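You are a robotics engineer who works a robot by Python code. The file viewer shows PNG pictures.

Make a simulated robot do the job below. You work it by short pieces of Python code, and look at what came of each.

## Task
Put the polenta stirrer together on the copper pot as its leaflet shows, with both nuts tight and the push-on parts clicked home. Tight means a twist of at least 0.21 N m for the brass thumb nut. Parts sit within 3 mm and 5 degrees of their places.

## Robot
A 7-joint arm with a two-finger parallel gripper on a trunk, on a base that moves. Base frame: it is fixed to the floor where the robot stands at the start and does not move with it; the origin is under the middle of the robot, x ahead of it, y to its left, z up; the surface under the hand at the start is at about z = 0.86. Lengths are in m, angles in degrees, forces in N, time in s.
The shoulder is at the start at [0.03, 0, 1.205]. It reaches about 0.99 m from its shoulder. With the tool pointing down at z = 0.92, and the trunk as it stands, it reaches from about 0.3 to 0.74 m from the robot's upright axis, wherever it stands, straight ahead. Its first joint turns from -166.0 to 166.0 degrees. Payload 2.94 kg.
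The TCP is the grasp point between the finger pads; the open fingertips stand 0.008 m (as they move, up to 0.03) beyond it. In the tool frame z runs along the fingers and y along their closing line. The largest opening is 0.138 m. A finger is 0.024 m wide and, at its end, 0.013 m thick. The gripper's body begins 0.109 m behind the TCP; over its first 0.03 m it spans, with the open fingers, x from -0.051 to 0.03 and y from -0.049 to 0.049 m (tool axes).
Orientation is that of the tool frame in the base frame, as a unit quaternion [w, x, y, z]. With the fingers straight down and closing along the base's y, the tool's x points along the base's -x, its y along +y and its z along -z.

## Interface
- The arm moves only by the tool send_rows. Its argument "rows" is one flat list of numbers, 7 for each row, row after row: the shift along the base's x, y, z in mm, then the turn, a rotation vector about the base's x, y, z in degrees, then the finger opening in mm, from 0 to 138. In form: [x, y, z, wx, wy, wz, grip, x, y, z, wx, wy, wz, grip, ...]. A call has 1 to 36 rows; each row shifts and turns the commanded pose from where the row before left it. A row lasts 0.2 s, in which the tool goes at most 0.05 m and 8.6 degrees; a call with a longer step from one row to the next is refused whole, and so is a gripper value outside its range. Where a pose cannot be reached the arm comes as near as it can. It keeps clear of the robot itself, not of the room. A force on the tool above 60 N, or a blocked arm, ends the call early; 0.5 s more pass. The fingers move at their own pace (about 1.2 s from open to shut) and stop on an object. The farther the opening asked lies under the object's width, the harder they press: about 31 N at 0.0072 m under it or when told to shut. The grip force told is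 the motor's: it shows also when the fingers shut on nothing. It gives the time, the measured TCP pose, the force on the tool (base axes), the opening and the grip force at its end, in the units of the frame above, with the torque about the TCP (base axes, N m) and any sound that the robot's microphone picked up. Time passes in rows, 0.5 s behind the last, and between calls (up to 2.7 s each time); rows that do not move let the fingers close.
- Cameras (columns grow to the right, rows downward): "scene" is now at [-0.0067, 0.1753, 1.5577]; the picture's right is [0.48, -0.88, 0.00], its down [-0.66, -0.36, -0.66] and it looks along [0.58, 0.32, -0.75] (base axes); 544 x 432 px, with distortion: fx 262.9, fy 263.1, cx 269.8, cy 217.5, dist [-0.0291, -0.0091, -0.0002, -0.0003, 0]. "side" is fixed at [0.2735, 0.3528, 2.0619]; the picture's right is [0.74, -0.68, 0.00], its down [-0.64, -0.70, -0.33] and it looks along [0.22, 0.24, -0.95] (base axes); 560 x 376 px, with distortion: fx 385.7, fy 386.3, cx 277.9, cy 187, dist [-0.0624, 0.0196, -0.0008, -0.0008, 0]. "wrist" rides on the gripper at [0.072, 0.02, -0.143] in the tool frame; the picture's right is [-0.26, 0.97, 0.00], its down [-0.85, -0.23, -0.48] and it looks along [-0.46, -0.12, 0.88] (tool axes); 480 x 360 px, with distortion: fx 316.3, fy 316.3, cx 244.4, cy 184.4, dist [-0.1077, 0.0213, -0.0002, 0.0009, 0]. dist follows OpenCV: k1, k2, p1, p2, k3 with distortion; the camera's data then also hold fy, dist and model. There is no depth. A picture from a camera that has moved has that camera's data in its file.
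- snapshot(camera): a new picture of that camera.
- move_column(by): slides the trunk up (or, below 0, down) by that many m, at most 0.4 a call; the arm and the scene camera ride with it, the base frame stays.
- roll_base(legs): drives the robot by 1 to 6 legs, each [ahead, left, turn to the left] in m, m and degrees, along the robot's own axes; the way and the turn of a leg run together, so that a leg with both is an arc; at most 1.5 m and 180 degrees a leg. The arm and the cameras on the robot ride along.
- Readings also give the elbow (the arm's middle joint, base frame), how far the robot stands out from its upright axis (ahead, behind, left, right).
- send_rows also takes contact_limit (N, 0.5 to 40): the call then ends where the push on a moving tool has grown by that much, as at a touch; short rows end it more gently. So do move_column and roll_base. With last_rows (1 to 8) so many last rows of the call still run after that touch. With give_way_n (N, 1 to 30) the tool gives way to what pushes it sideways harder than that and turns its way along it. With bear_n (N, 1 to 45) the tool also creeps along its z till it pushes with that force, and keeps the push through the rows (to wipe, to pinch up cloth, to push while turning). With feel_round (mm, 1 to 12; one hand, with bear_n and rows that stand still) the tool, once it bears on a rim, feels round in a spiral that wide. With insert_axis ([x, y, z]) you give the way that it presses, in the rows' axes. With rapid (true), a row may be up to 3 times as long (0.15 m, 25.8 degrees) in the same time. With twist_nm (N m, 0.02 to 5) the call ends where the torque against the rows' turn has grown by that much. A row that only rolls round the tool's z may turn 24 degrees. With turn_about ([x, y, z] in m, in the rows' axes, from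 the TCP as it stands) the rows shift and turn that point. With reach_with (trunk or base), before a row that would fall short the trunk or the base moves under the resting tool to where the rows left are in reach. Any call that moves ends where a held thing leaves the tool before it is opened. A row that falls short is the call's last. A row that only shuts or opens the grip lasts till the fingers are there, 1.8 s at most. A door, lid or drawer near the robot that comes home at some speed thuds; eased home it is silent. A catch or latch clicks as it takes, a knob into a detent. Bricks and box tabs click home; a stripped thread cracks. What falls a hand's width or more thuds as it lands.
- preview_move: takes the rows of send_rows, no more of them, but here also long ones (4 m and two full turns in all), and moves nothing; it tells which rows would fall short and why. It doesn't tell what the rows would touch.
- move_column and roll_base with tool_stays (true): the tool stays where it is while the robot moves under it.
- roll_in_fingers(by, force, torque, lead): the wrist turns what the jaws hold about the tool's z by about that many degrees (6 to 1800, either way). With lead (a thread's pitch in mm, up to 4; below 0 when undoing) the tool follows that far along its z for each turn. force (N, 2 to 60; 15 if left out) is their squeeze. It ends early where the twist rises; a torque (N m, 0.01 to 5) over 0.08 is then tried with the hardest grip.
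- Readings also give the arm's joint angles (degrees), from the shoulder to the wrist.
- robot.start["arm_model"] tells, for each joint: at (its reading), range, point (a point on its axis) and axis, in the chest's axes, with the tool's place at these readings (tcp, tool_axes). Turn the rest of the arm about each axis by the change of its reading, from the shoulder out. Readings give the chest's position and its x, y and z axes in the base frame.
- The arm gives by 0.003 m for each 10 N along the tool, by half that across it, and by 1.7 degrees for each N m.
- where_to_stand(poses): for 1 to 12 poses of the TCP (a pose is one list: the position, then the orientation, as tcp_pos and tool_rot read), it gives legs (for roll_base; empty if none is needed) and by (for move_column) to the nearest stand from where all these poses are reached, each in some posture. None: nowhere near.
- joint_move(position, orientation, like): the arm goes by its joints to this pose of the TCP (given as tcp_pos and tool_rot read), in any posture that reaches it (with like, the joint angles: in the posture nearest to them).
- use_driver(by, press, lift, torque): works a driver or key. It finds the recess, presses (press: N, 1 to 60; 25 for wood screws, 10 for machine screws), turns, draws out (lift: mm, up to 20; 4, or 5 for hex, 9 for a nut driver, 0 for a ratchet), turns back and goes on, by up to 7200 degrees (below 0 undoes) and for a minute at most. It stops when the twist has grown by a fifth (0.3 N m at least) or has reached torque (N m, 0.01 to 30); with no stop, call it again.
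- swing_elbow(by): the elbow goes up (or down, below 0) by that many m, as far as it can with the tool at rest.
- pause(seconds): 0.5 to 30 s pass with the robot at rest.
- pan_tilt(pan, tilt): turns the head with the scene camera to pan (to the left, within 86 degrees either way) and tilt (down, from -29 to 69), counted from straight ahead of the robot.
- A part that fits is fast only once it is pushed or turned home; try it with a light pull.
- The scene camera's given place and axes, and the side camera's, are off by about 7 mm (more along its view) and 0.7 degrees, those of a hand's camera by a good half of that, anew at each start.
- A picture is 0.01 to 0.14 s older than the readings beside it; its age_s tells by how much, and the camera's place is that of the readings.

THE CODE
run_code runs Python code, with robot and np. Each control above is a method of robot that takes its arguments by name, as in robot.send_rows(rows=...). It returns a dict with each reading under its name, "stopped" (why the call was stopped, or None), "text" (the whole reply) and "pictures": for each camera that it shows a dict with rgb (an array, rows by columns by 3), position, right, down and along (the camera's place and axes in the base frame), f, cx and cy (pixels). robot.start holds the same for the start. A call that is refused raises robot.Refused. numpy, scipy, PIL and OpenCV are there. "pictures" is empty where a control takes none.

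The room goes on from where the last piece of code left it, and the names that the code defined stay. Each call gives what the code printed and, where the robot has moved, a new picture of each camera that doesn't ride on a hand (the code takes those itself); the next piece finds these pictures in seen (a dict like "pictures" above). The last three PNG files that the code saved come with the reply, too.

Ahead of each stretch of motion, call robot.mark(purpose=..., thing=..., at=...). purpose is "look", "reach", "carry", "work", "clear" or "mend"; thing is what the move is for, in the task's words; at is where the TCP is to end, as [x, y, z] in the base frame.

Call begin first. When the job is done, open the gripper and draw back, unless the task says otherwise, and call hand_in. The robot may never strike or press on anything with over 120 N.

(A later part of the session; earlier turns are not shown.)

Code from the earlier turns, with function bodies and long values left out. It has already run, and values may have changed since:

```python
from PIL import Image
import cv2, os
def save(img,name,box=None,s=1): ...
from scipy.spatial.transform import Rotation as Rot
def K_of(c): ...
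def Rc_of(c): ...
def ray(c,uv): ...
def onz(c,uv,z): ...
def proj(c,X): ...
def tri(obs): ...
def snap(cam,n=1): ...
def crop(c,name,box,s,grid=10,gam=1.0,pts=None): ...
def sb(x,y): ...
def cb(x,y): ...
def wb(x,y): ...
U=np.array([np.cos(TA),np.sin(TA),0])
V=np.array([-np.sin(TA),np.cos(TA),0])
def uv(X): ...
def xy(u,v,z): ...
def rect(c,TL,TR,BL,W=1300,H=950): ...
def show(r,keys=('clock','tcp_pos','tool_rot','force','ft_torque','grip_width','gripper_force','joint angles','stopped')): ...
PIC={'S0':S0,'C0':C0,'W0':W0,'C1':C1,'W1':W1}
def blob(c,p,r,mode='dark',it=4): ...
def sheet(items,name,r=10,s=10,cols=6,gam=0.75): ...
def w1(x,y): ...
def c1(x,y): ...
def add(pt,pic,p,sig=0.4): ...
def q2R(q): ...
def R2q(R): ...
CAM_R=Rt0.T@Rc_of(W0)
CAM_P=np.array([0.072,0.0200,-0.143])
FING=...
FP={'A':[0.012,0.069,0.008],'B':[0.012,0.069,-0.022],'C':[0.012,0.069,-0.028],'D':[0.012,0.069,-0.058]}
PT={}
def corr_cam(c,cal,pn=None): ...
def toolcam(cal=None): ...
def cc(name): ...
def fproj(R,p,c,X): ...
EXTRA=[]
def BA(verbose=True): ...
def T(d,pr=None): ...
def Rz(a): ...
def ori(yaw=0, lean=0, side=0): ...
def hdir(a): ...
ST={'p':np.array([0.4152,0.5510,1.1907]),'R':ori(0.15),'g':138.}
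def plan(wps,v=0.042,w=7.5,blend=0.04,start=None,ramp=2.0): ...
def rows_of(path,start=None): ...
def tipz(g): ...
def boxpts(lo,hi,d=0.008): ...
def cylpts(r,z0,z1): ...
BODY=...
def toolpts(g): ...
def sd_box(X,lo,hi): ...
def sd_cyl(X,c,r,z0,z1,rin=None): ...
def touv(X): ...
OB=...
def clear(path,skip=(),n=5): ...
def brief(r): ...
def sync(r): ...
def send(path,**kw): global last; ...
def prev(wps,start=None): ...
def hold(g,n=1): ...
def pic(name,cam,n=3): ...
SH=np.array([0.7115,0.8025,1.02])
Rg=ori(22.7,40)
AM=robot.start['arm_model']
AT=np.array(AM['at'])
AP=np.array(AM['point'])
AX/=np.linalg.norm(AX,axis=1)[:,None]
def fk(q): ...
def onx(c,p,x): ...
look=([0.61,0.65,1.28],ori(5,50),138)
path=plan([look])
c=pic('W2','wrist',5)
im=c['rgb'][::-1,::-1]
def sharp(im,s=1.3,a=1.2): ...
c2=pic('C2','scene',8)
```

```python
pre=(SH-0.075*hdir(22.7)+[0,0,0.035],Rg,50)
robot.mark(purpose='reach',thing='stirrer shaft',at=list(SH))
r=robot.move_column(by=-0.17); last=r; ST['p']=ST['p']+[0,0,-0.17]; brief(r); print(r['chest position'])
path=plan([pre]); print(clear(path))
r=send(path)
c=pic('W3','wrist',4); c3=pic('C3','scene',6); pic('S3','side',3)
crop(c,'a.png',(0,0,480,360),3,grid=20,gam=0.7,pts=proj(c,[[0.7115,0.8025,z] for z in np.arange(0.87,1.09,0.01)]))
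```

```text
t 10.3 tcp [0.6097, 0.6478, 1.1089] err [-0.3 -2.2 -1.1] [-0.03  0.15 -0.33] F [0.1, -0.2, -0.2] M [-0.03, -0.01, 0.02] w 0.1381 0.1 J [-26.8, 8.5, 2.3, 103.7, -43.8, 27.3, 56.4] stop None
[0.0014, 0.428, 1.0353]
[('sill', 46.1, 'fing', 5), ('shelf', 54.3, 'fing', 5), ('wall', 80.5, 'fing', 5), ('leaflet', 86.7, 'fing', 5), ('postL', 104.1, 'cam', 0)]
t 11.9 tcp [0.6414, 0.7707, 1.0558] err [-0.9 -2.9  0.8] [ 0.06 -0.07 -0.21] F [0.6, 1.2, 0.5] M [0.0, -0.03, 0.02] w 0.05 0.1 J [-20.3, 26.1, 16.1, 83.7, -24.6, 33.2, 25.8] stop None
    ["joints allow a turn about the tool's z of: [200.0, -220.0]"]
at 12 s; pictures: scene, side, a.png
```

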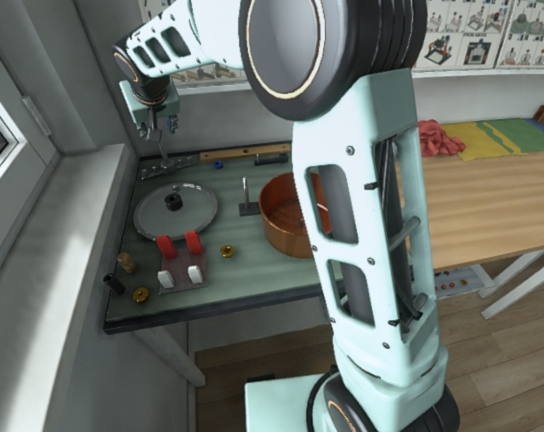

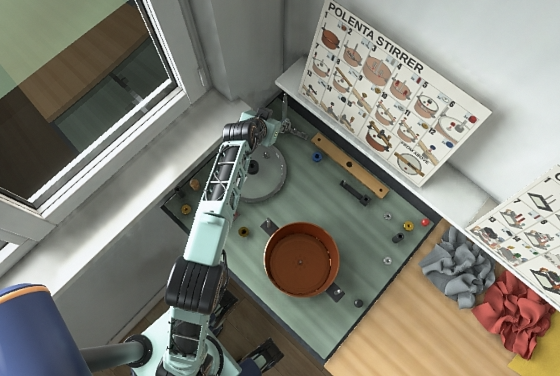

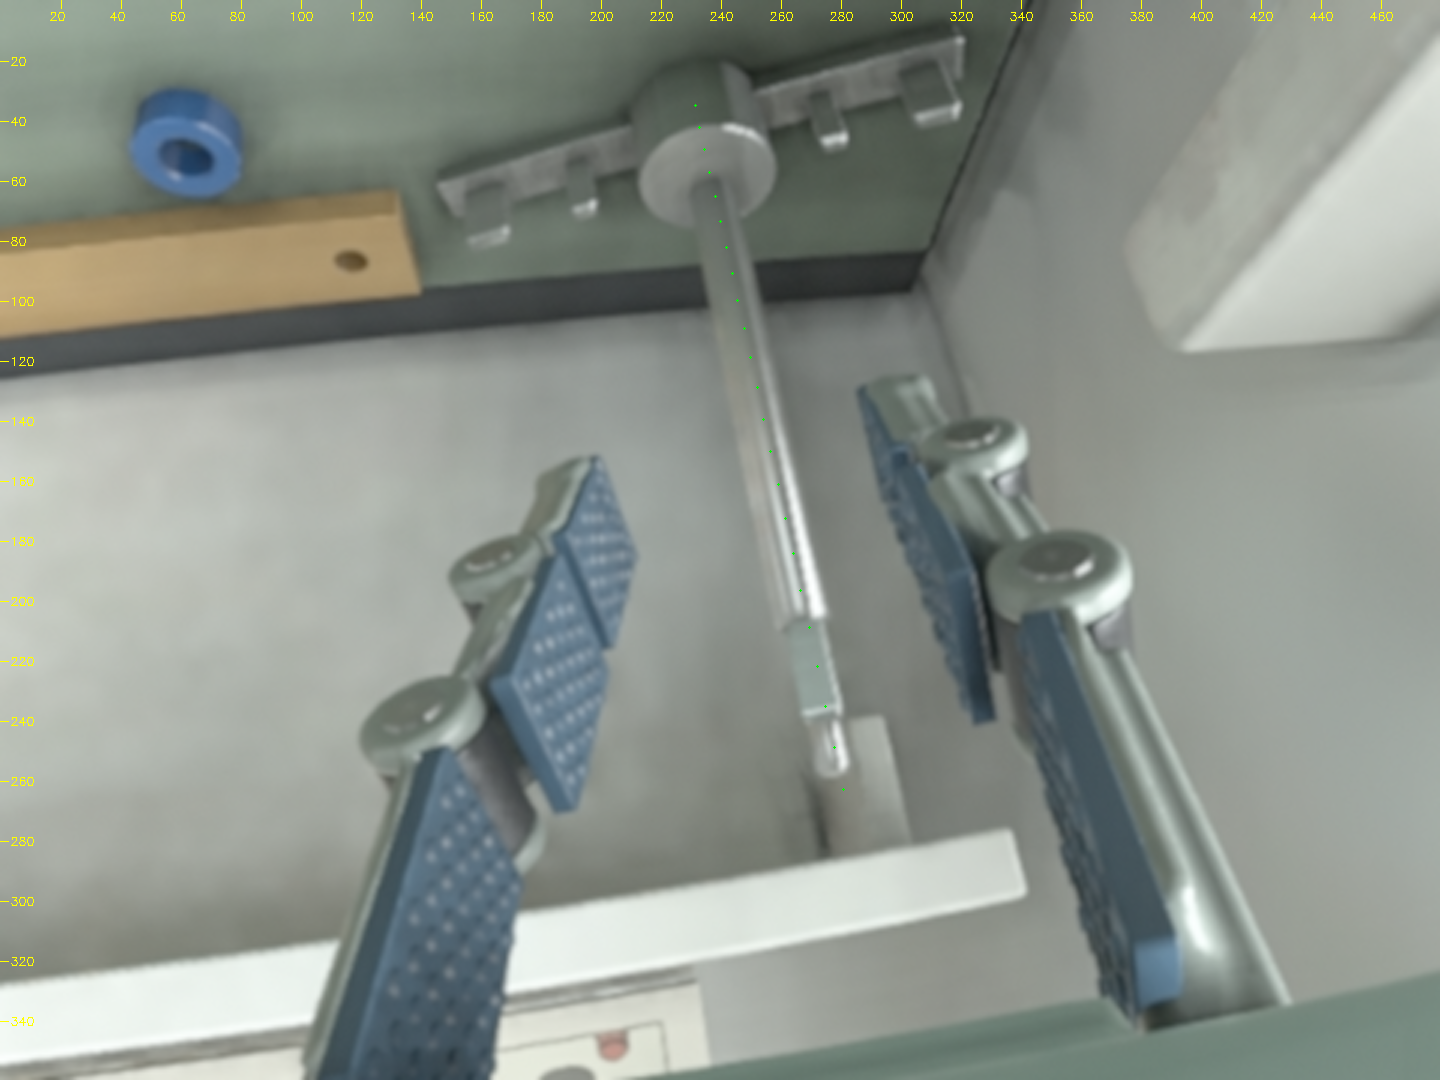

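```python
crop(c,'a.png',(135,0,335,110),7,gam=0.8)
crop(c,'b.png',(160,115,350,305),7,gam=0.8)
crop(c,'c.png',(30,15,150,115),10,gam=0.8)
```

```text
at 12 s; pictures: a.png, b.png, c.png
```

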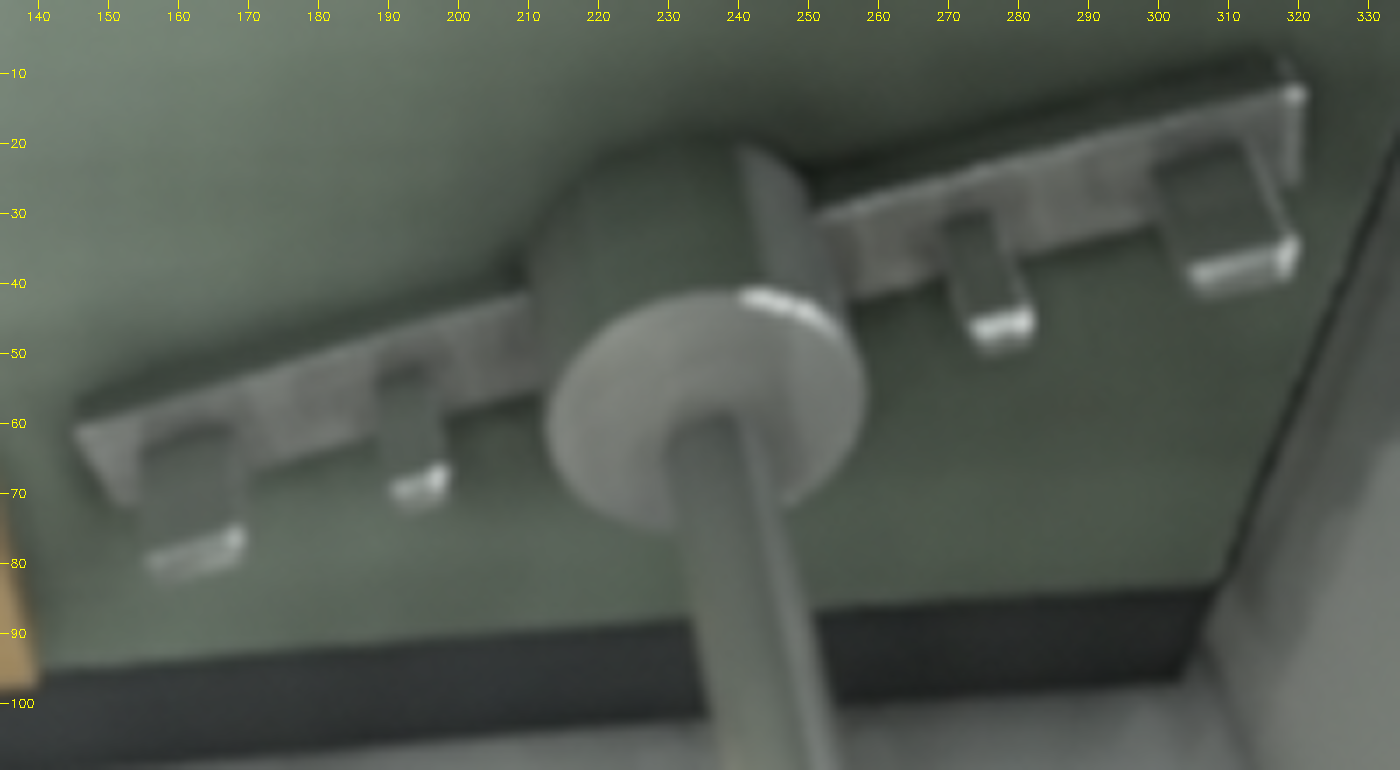

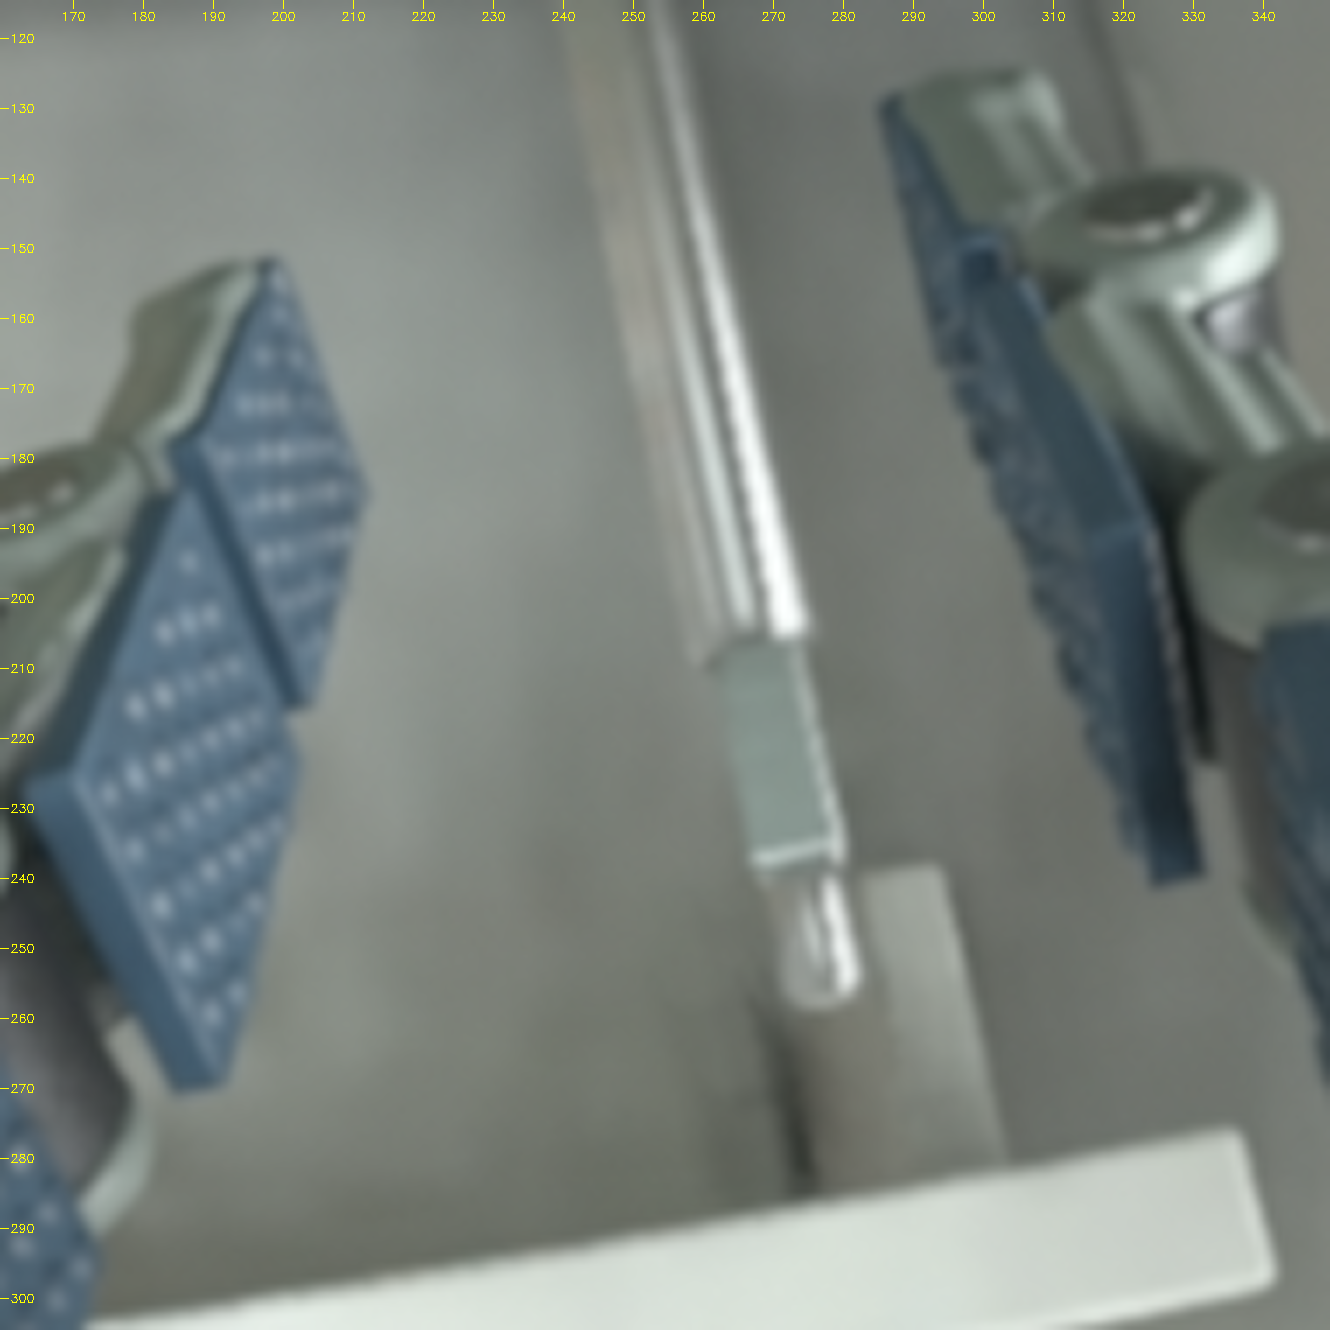

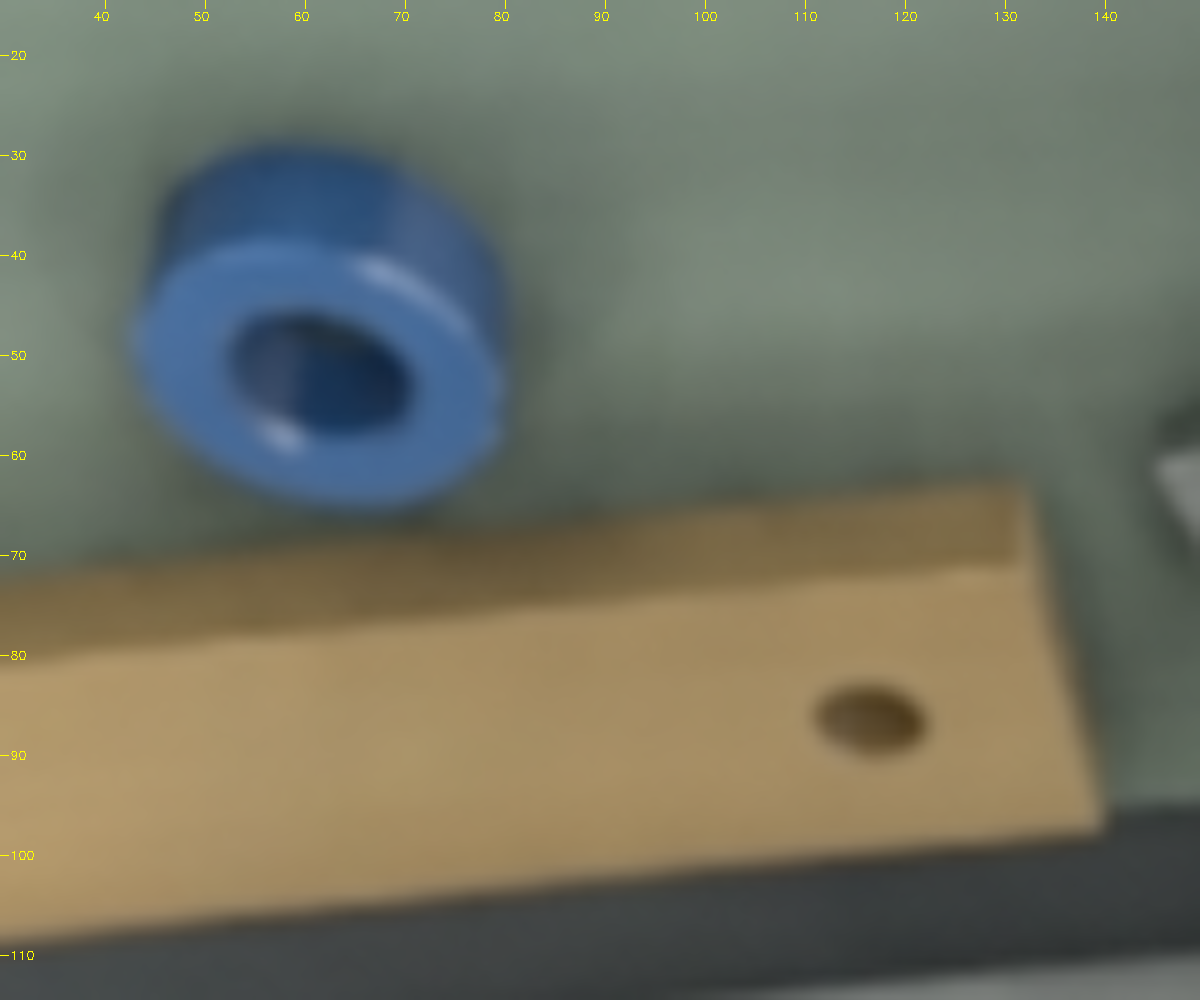

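```python
def addm(pt,d,sig=0.6):
    for k,v in d.items(): add(pt,k,v,sig)
addm('hubtop',{'S0':(284.3,124),'C1':(180.3,201.6),'C0':(222,156.5),'W3':(235.5,59.0)})
addm('shtop',{'S0':(284.4,93.6),'C1':(165.6,160.4),'C0':(216.1,114.7),'W3':(276.9,256.6)},0.9)
addm('inL',{'S0':(272.9,118.9),'C1':(169,206.2),'C0':(213,156),'W3':(277.6,46.4)},0.7)
addm('inR',{'S0':(294.1,128.5),'C1':(191,199),'C0':(231,157),'W1':(412.6,226),'W3':(194.5,69.5)},0.7)
addm('outL',{'S0':(264.6,115.4),'C1':(160.3,209),'C0':(204.8,155.2),'W3':(312.1,37.5)},0.7)
addm('outR',{'S0':(302.8,132.3),'C1':(199.3,196),'C0':(239,158.3),'W1':(395.6,235.2),'W3':(162.4,79.2)},0.7)
add('hL','W3',(116.5,86.5),0.4); add('blue','W3',(61.5,47.2),0.8)
addm('shelfT',{'S0':(274.2,81),'C1':(149.4,151.5),'C0':(205.6,105.2),'W3':(342,297.8)},0.8)
addm('shelfB',{'S0':(274.7,83.7),'C1':(150.4,155.8),'C0':(206.2,108.3),'W3':(336.6,275.6)},0.8)
addm('sillT',{'S0':(251.3,108),'C1':(146.5,192.5),'C0':(192.5,135.5),'W3':(393,117)},1.2)
for n,mode,r_ in [('hL','dark',2.3),('hC','dark',3.5),('hR','dark',2.3),('red','red',5),('blue','blue',6),('bush','yellow',8),('nutL','yellow',9),('knob','dark',3.5)]:
    add(n,'C2',blob(c2,proj(c2,PT[n])[0],r_,mode),0.4)
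for n,mode,r_ in [('hC','dark',3.5),('blue','blue',6),('bush','yellow',9),('nutL','yellow',10),('knob','dark',3.5)]:
    add(n,'C3',blob(c3,proj(c3,PT[n])[0],r_,mode),0.5)
FING+=[('A50',1,-1,(199.2,151.2)),('A50',-1,-1,(212.6,184.5)),('B50',-1,-1,(204.5,215.6)),('B50',1,-1,(188,178)),('D50',1,-1,(170.2,225.9)),('D50',-1,-1,(192,269.5)),('A50',1,1,(285.2,128.8)),('D50',1,1,(315.5,193)),('D50',-1,1,(324,241))]
FP.update({'A50':[0.012,0.025,0.028],'B50':[0.012,0.026,-0.004],'D50':[0.012,0.027,-0.044]})
EXTRA[:]=[lambda P,fp:[(P['postL'][2]-P['postR'][2])/0.0003,(P['hL'][2]-P['hR'][2])/0.0003,(P['hC'][2]-P['hR'][2])/0.0003,*((P['postL']+P['postR']-2*P['pin'])[:2]/0.0004),*((P['hubtop']-P['shtop'])[:2]/0.0004),
   *((P['inL']+P['inR']-2*P['hubtop'])[:2]/0.0006),*((P['outL']+P['outR']-2*P['hubtop'])[:2]/0.0006),(P['inL'][2]-P['inR'][2])/0.0003,(P['outL'][2]-P['outR'][2])/0.0003,
   (P['earLb'][2]-P['earRb'][2])/0.0003,(P['earLf'][2]-P['earRf'][2])/0.0003,(P['earLb'][2]-P['earLf'][2])/0.0003,(np.linalg.norm(P['hL']-P['hR'])-np.linalg.norm(P['postL']-P['postR']))/0.0003,
   (fp['A50'][1]-0.025)/0.001,(fp['B50'][1]-fp['A50'][1]-(fp['B'][1]-fp['A'][1]))/0.0005]]
BA()
c=cc('W3')
def onplane(c,p,o,n): d=ray(c,p); return c['position']+d*((np.array(o)-c['position'])@n)/(d@n)
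nn=hdir(22.7)
for n,p,off in [('sq top',(273,236.6),0.004),('round top',(267.4,206),0.006),('hub bottom',(231,18.5),0.021),('arm top',(145.2,60.9),0.008),('arm top L',(320.5,12.1),0.008),('arm bot',(145,55.5),0.008),('tab base',(161,62),0.002),('hubL',(212.4,61),0),('hubR',(258.4,55),0),('shL',(244.5,140),0),('shR',(260,140),0),('sqL',(264.5,222),0.004),('sqR',(277.5,222),0.004),('pinL',(270.5,250),0),('pinR',(281.7,250),0),('tabo1',(155,80),0),('tabo2',(169.5,77),0),('tabi1',(190,70),0),('tabi2',(198.6,68),0)]:
    X=onplane(c,p,PT['hubtop']-off*nn,nn); print(n,round(X[2],4),round((X-PT['hubtop'])@hdir(112.7),4))
X=onz(c,(133,71),PT['hL'][2]); print('bridge near top',uv(X),'far',uv(onz(c,(140,97.5),PT['hL'][2])),'bottom z',onplane(c,(132.3,62.3),X,U))
```

```text
cost 29.047380543439516 400
wrist [-1.8 -0.9  1.1] [ 0.04 -0.1   0.28] sd [0.3 0.6 1.3] [0.13 0.1  0.06]
scene [-7.1 -3.3  3.2] [0.19 0.15 0.15] sd [1.9 2.2 1.9] [0.15 0.14 0.12]
side [ 1.7 -2.7  5.1] [ 0.01 -0.13 -0.01] sd [3.4 3.7 2.5] [0.18 0.17 0.12]
black [0.4801 0.2293 0.8799] [1.9 1.2 4.1] {}
blue [0.7164 0.6474 0.8793] [2.  0.9 2.1] {}
bush [0.3715 0.6195 0.8857] [1.3 0.9 2.5] {}
earLb [0.4463 0.5844 0.9627] [1.3 0.9 1.8] {}
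earLf [0.411  0.583  0.9627] [1.2 0.9 1.8] {}
earRb [0.4571 0.2826 0.9627] [1.3 1.  1.9] {}
earRf [0.4219 0.2813 0.9627] [1.2 0.9 1.8] {}
hC [0.7747 0.5563 0.8849] [1.8 0.9 1.8] {}
hL [0.7645 0.6875 0.885 ] [1.8 0.9 1.7] {}
hR [0.786  0.4244 0.8849] [1.8 1.  1.7] {}
hubtop [0.7098 0.8013 0.904 ] [2.  1.1 2.1] {}
inL [0.6953 0.8385 0.9026] [2.1 1.3 2.1] {}
inR [0.7242 0.7643 0.9026] [2.1 1.  2.1] {}
knob [0.5268 0.7559 0.9217] [2.3 1.5 2.9] {}
nutL [0.2838 0.7988 0.8812] [1.7 1.8 3.6] {}
nutR [0.7637 0.2845 0.8821] [2.2 1.2 2.5] {}
outL [0.6835 0.8684 0.9027] [2.  1.5 2.1] {}
outR [0.736  0.7343 0.9027] [2.2 1.  2.1] {}
pin [0.4339 0.4331 0.9017] [1.1 0.7 2.1] {}
postL [0.429  0.565  1.0507] [1.2 0.7 1.6] {}
postR [0.4386 0.3012 1.0507] [1.1 0.8 1.6] {}
red [0.8132 0.2558 0.8807] [2.3 1.2 2.3] {}
shelfB [0.7042 0.838  1.1058] [2.6 1.5 1.3] {}
shelfT [0.7024 0.8368 1.1207] [2.4 1.4 1.3] {}
shtop [0.7099 0.8011 1.0856] [2.  1.1 1.3] {'W3': [0.9, -0.2]}
sillT [0.6262 0.8596 1.031 ] [3.8 3.6 2.9] {}
spR [0.7038 0.2835 0.9261] [1.9 1.1 2.2] {}
wash1 [0.6378 0.256  0.8735] [2.5 1.2 3.5] {}
wash2 [0.7424 0.3505 0.8742] [2.2 1.2 2.5] {}
{'A': array([0.012 , 0.0696, 0.0078]), 'A50': array([0.0116, 0.0256, 0.0299]), 'B': array([ 0.0115,  0.0708, -0.0251]), 'B50': array([ 0.0117,  0.027 , -0.0037]), 'C': array([ 0.0119,  0.071 , -0.032 ]), 'D': array([ 0.0116,  0.072 , -0.0653]), 'D50': array([ 0.0115,  0.0279, -0.0434])}
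fing [[-0.2, 0.5], [0.2, 0.1], [-0.9, -0.2], [0.1, -0.4], [0.0, 0.4], [0.0, 0.5], [0.2, -0.1], [-0.0, -0.7], [-0.4, -0.2], [-0.2, -0.1], [0.2, 0.4], [-0.3, 0.1], [-0.7, -0.3], [0.4, -0.5], [0.4, 0.6], [0.6, -0.1], [-0.4, 0.2], [-0.5, 0.2], [0.6, -0.2], [0.6, 0.3], [-0.4, -0.1], [0.2, -0.1], [-0.3, -0.4], [0.4, 0.2]]
{'C0': [-0.17, -0.13, -0.07, -0.02, -0.0, -0.01], 'C1': [0.17, 0.03, 0.02, -0.01, -0.0, 0.01], 'C2': [0.07, 0.03, -0.06, 0.01, 0.0, 0.0], 'C3': [0.08, 0.05, 0.1, 0.02, -0.02, -0.01], 'S0': [0.0, 0.0, -0.0, 0.0, 0.0, 0.0], 'W0': [0.2, -0.06, 0.19, 0.02, -0.02, -0.01], 'W1': [-0.4, -0.21, -0.07, -0.01, 0.03, -0.02], 'W3': [-0.03, 0.26, -0.04, -0.01, 0.0, 0.01]}
sq top 1.0721 -0.0003
round top 1.0501 0.0005
hub bottom 0.8756 0.0055
arm top 0.8795 -0.0856
arm top L 0.8849 0.0849
arm bot 0.8723 -0.0856
tab base 0.8812 -0.0718
hubL 0.8981 -0.0216
hubR 0.907 0.0211
shL 0.9896 -0.0068
shR 0.9932 0.0053
sqL 1.0605 -0.004
sqR 1.0626 0.005
pinL 1.0801 -0.0043
pinR 1.0818 0.0034
tabo1 0.8995 -0.0801
tabo2 0.9014 -0.0652
tabi1 0.9007 -0.0442
tabi2 0.9015 -0.0357
bridge near top [0.80015939 0.64134079 0.88495132] far [0.84078576 0.64050475 0.88495132] bottom z [0.74311496 0.706174   0.87333196]
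at 12 s; pictures: none, as the robot has not moved
```

```python
MAT=0.871
def tipz(g): return float(np.interp(g,[0,25,50,80,110,138],[0.029,0.030,0.030,0.027,0.020,0.008]))
CS=[]
def est(r=None,pr=False):
    r=r or last
    c=robot.snapshot(camera='wrist')['pictures']['wrist']
    Rc=Rc_of(c)@CAM_R.T; Rr=q2R(r['tool_rot'])
    R=Rot.from_matrix([Rc,Rr]).mean().as_matrix()
    pc=c['position']-R@CAM_P; pr_=np.array(r['tcp_pos'])
    CS.append(np.r_[R.T@(c['position']-pr_),np.degrees(Rot.from_matrix(Rr.T@Rc).as_rotvec())])
    p=(pc+pr_)/2
    if pr: print('  est',np.round(p,4),'vs cmd',np.round((p-ST['p'])*1e3,1),np.round(np.degrees(Rot.from_matrix(R@ST['R'].T).as_rotvec()),2),'cam-tcp',np.round((pc-pr_)*1e3,1))
    return p,R
def rebase(pr=True):
    p,R=est(pr=pr); ST['p'],ST['R']=p,R
for k in ('W2','W3'):
    c=PIC[k]; Rt=q2R(c['rd']['tool_rot']); print(Rt.T@(c['position']-c['rd']['tcp_pos']),np.degrees(Rot.from_matrix(Rt.T@Rc_of(c)@CAM_R.T).as_rotvec()))
rebase()
Rg=ori(21.4,40); SH=np.array([0.7098,0.8012,1.028]); G=SH-0.013*Rg[:,2]
path=plan([(G,Rg,26)],v=0.03); print(clear(path))
robot.mark(purpose='reach',thing='stirrer shaft',at=list(G))
r=send(path); est(pr=True)
c=pic('W4','wrist',3)
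crop(c,'a.png',(0,0,480,360),3,grid=20,gam=0.7,pts=proj(c,[[0.7098,0.8012,z] for z in np.arange(0.87,1.09,0.01)]))
```

```text
[ 0.07201631  0.02057717 -0.14392179] [-0.03515204 -0.18139497  0.04918724]
[ 0.07143109  0.02024433 -0.14364688] [-0.02843308 -0.07728483  0.02450387]
  est [0.6414 0.7708 1.0563] vs cmd [-0.9 -2.7  1.3] [ 0.09 -0.1  -0.21] cam-tcp [-0.   0.3  1. ]
[('shelf', 20.1, 'fing', 4), ('leaflet', 41.3, 'body', 4), ('sill', 45.1, 'fing', 1), ('wall', 70.9, 'body', 4), ('mat', 136.3, 'fing', 4)]
t 13.1 tcp [0.7016, 0.7991, 1.0352] err [-0.4  0.9 -2.8] [-0.2   0.48 -0.22] F [0.5, 0.0, 0.3] M [0.01, 0.01, -0.01] w 0.0256 0.1 J [-22.9, 38.7, 15.0, 66.0, -25.4, 39.0, 24.6] stop None
    ["joints allow a turn about the tool's z of: [190.0, -210.0]"]
  est [0.7026 0.7995 1.0361] vs cmd [ 0.6  1.3 -1.9] [-0.18  0.43 -0.19] cam-tcp [2.1 0.8 1.7]
at 13 s; pictures: scene, side, a.png
```

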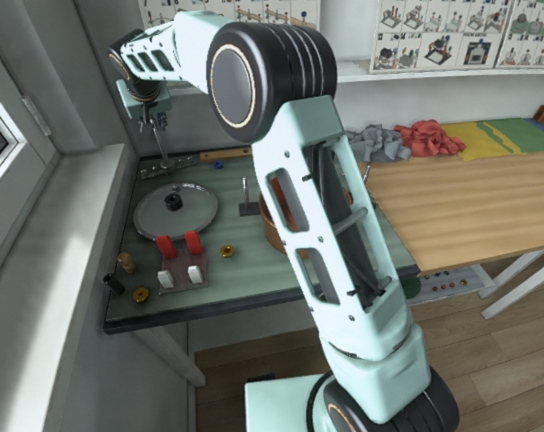

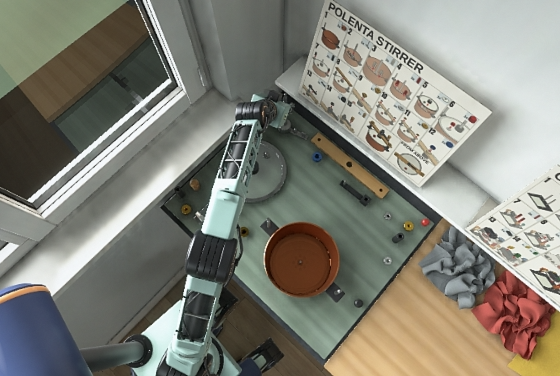

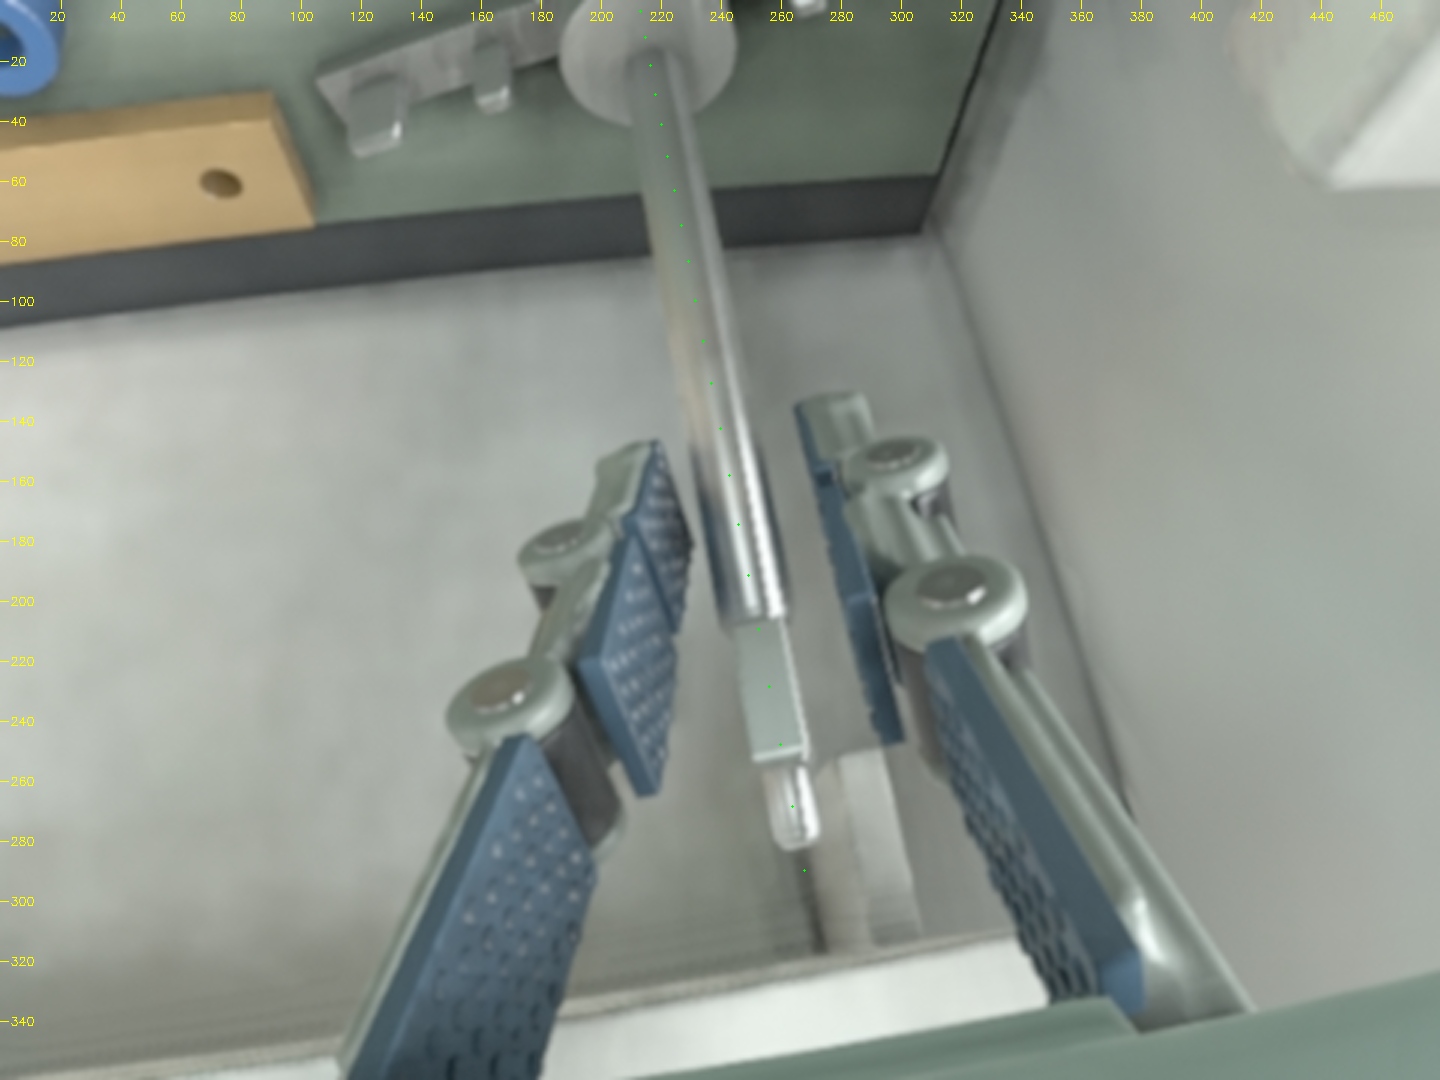

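```python
add('hL','W4',(73.2,60.7),0.5)
r=send(hold(0,1)); est(pr=True)
c=pic('W5','wrist',3)
def totool(name):
    c=PIC[name]; return toolcam()
a=crop(PIC['W4'],None,(90,0,330,300),3,gam=0.7); b=crop(PIC['W5'],None,(90,0,330,300),3,gam=0.7)
Image.fromarray(np.hstack([a,b])).save('a.png')
```

```text
t 13.9 tcp [0.7023, 0.7976, 1.0353] err [ 0.3 -0.6 -2.7] [-0.28  0.35 -0.26] F [0.7, -1.5, -0.1] M [-0.03, -0.01, -0.04] w 0.014 30.9 J [-22.9, 38.7, 14.9, 66.1, -25.5, 38.9, 24.7] stop None
    ['mean force: [0.53, -0.82, 0.04]', "joints allow a turn about the tool's z of: [190.0, -210.0]"]
  est [0.7028 0.7977 1.0358] vs cmd [ 0.8 -0.4 -2.2] [-0.26  0.39 -0.29] cam-tcp [1.1 0.2 1. ]
at 14 s; pictures: scene, side, a.png
```

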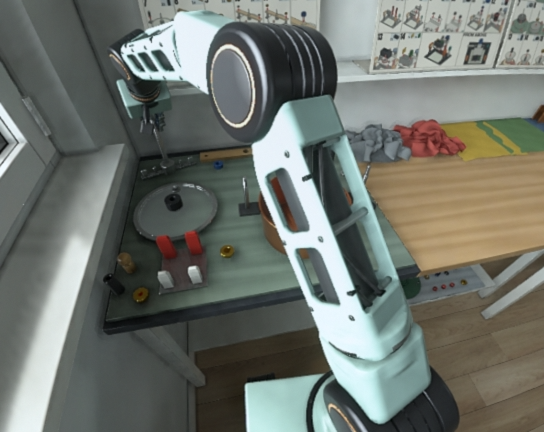

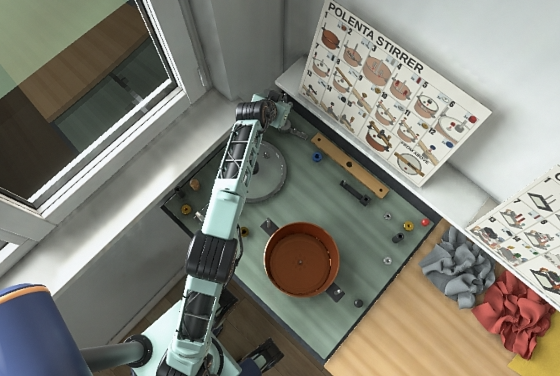

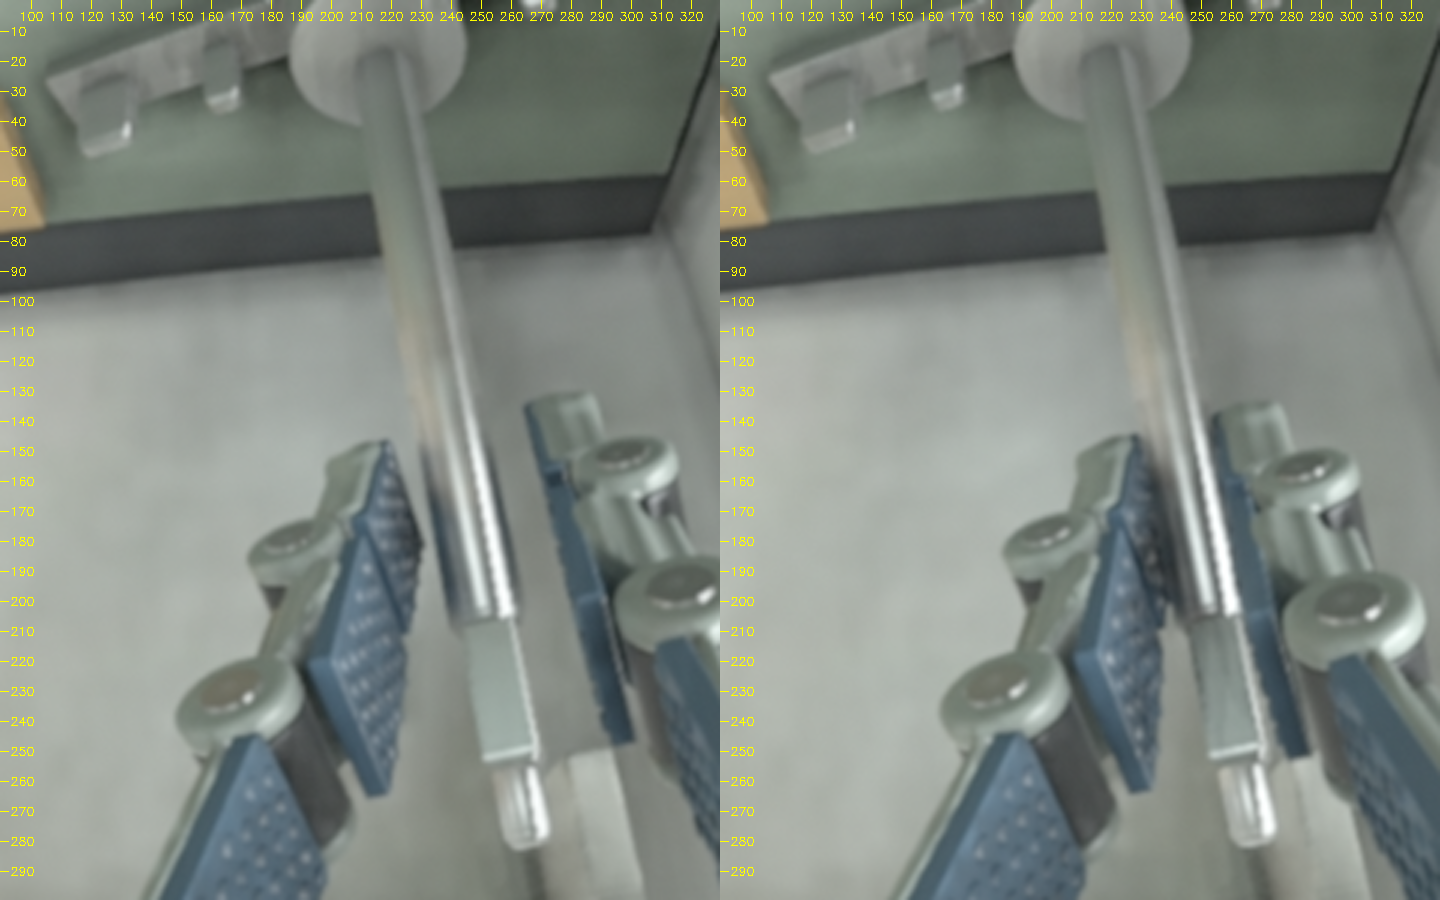

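```python
pG,RG=est()
def intool(X,p,R): return (np.atleast_2d(X)-p)@R
ad=hdir(111.4); S0p=np.array([0.7098,0.8012,0])
shaft_w=np.vstack([[S0p+[0,0,z] for z in np.linspace(0.872,1.087,30)],[S0p+ad*t+hdir(21.4)*s+[0,0,z] for t in np.linspace(-.085,.085,25) for s in(-.008,.008) for z in(0.872,0.903)],[S0p+0.021*hdir(a)+[0,0,0.872] for a in range(0,360,20)]])
HELD={'pts':intool(shaft_w,pG,RG),'ref':intool(S0p+[0,0,0.8715],pG,RG)[0]}
_tp=toolpts
def toolpts(g):
    o=_tp(g)
    if HELD.get('pts') is not None: o['held']=HELD['pts']
    return o
OB['lid']=lambda X:np.minimum(sd_cyl(X,PT['knob'],0.11,0.86,0.897),sd_cyl(X,PT['knob'],0.018,0.86,0.923))
OB['blue']=lambda X:sd_cyl(X,PT['blue'],0.014,0.86,0.887)
rebase(); ST['g']=0
PC=np.array([0.4339,0.4331,0]); Rp=Rz(2.1-21.4)@RG
def at(X,R): return np.array(X,float)-R@HELD['ref']
wps=[(pG+[0,0,0.009]-0.004*U,None,0,0.004,0.015),(pG+[0,0,0.013]-0.04*U,None,0,0.02,0.025),(pG+[0,0,0.075]-0.07*U-0.04*V,Rz(-3)@RG,0),(at([0.57,0.54,1.015],Rp),Rz(3)@Rp,0,0.06),(at(PC+[0.004,0,1.015],Rp),Rp,0,0.035),(at(PC+[0,0,0.925],Rp),Rp,0,0,0.03)]
path=plan(wps); print(clear(path,skip=('mat',),n=8),len(path))
print(robot.preview_move(rows=rows_of(path))['text'])
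```

```text
est [0.7028 0.7977 1.0358] vs cmd [ 0.8 -0.4 -2.2] [-0.26  0.39 -0.29] cam-tcp [1.1 0.2 1. ]
[('shelf', 8.6, 'held', 1), ('pot', 12.5, 'held', 16), ('lid', 13.5, 'held', 3), ('wall', 22.9, 'held', 0), ('postL', 32.3, 'held', 13), ('sill', 32.4, 'held', 4), ('leaflet', 41.7, 'body', 0), ('postR', 42.2, 'held', 15)] 19
every row is in reach
at 14 s; pictures: scene, side
```

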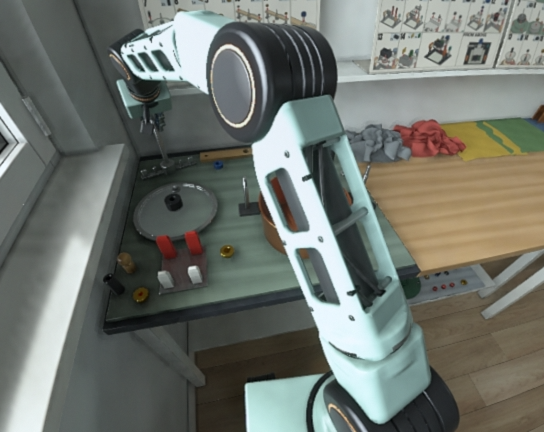

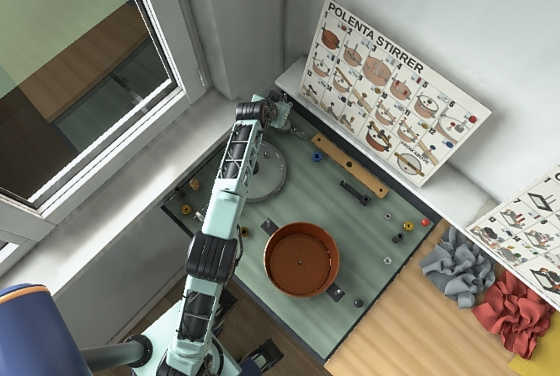

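```python
wps=wps[:4]+[(at(PC+[0,0,0.99],Rp),Rp,0)]
wps[3]=(at([0.56,0.52,1.025],Rp),Rz(3)@Rp,0,0.06)
path=plan(wps,v=0.036,ramp=2.5); print(clear(path,skip=('mat',),n=8),len(path))
robot.mark(purpose='carry',thing='stirrer shaft',at=list(at(PC+[0,0,0.875],Rp)))
r=send(path); est(pr=True)
c=pic('W6','wrist',3); c6=pic('C6','scene',5); s6=pic('S6','side',5)
p,R=est(); Y=HELD['pts']@R.T+p
crop(c,'a.png',(0,0,480,360),3,grid=20,gam=0.7,pts=proj(c,Y))
a=crop(c6,None,(220,100,380,270),5,gam=0.7,pts=proj(c6,Y)); b=crop(s6,None,(230,170,370,340),5,gam=0.7,pts=proj(s6,Y))
Image.fromarray(np.hstack([a,b])).save('b.png')
```

```text
[('shelf', 5.1, 'held', 1), ('lid', 9.8, 'held', 3), ('pot', 17.2, 'held', 17), ('wall', 22.9, 'held', 0), ('postL', 30.5, 'held', 16), ('sill', 35.4, 'held', 5), ('leaflet', 41.3, 'body', 0), ('postR', 42.6, 'held', 18)] 19
t 19.1 tcp [0.4263, 0.4336, 1.1545] err [0.1 1.5 0.2] [ 0.28 -0.44  0.08] F [0.4, 0.3, -4.1] M [0.0, 0.04, -0.04] w 0.014 31.3 J [-43.1, -31.7, -26.0, 123.7, -29.8, 48.3, 26.4] stop None
    ["joints allow a turn about the tool's z of: [140.0, -230.0]"]
  est [0.4267 0.4337 1.1546] vs cmd [0.6 1.6 0.3] [ 0.33 -0.45  0.11] cam-tcp [0.9 0.3 0.3]
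at 19 s; pictures: scene, side, a.png, b.png
```

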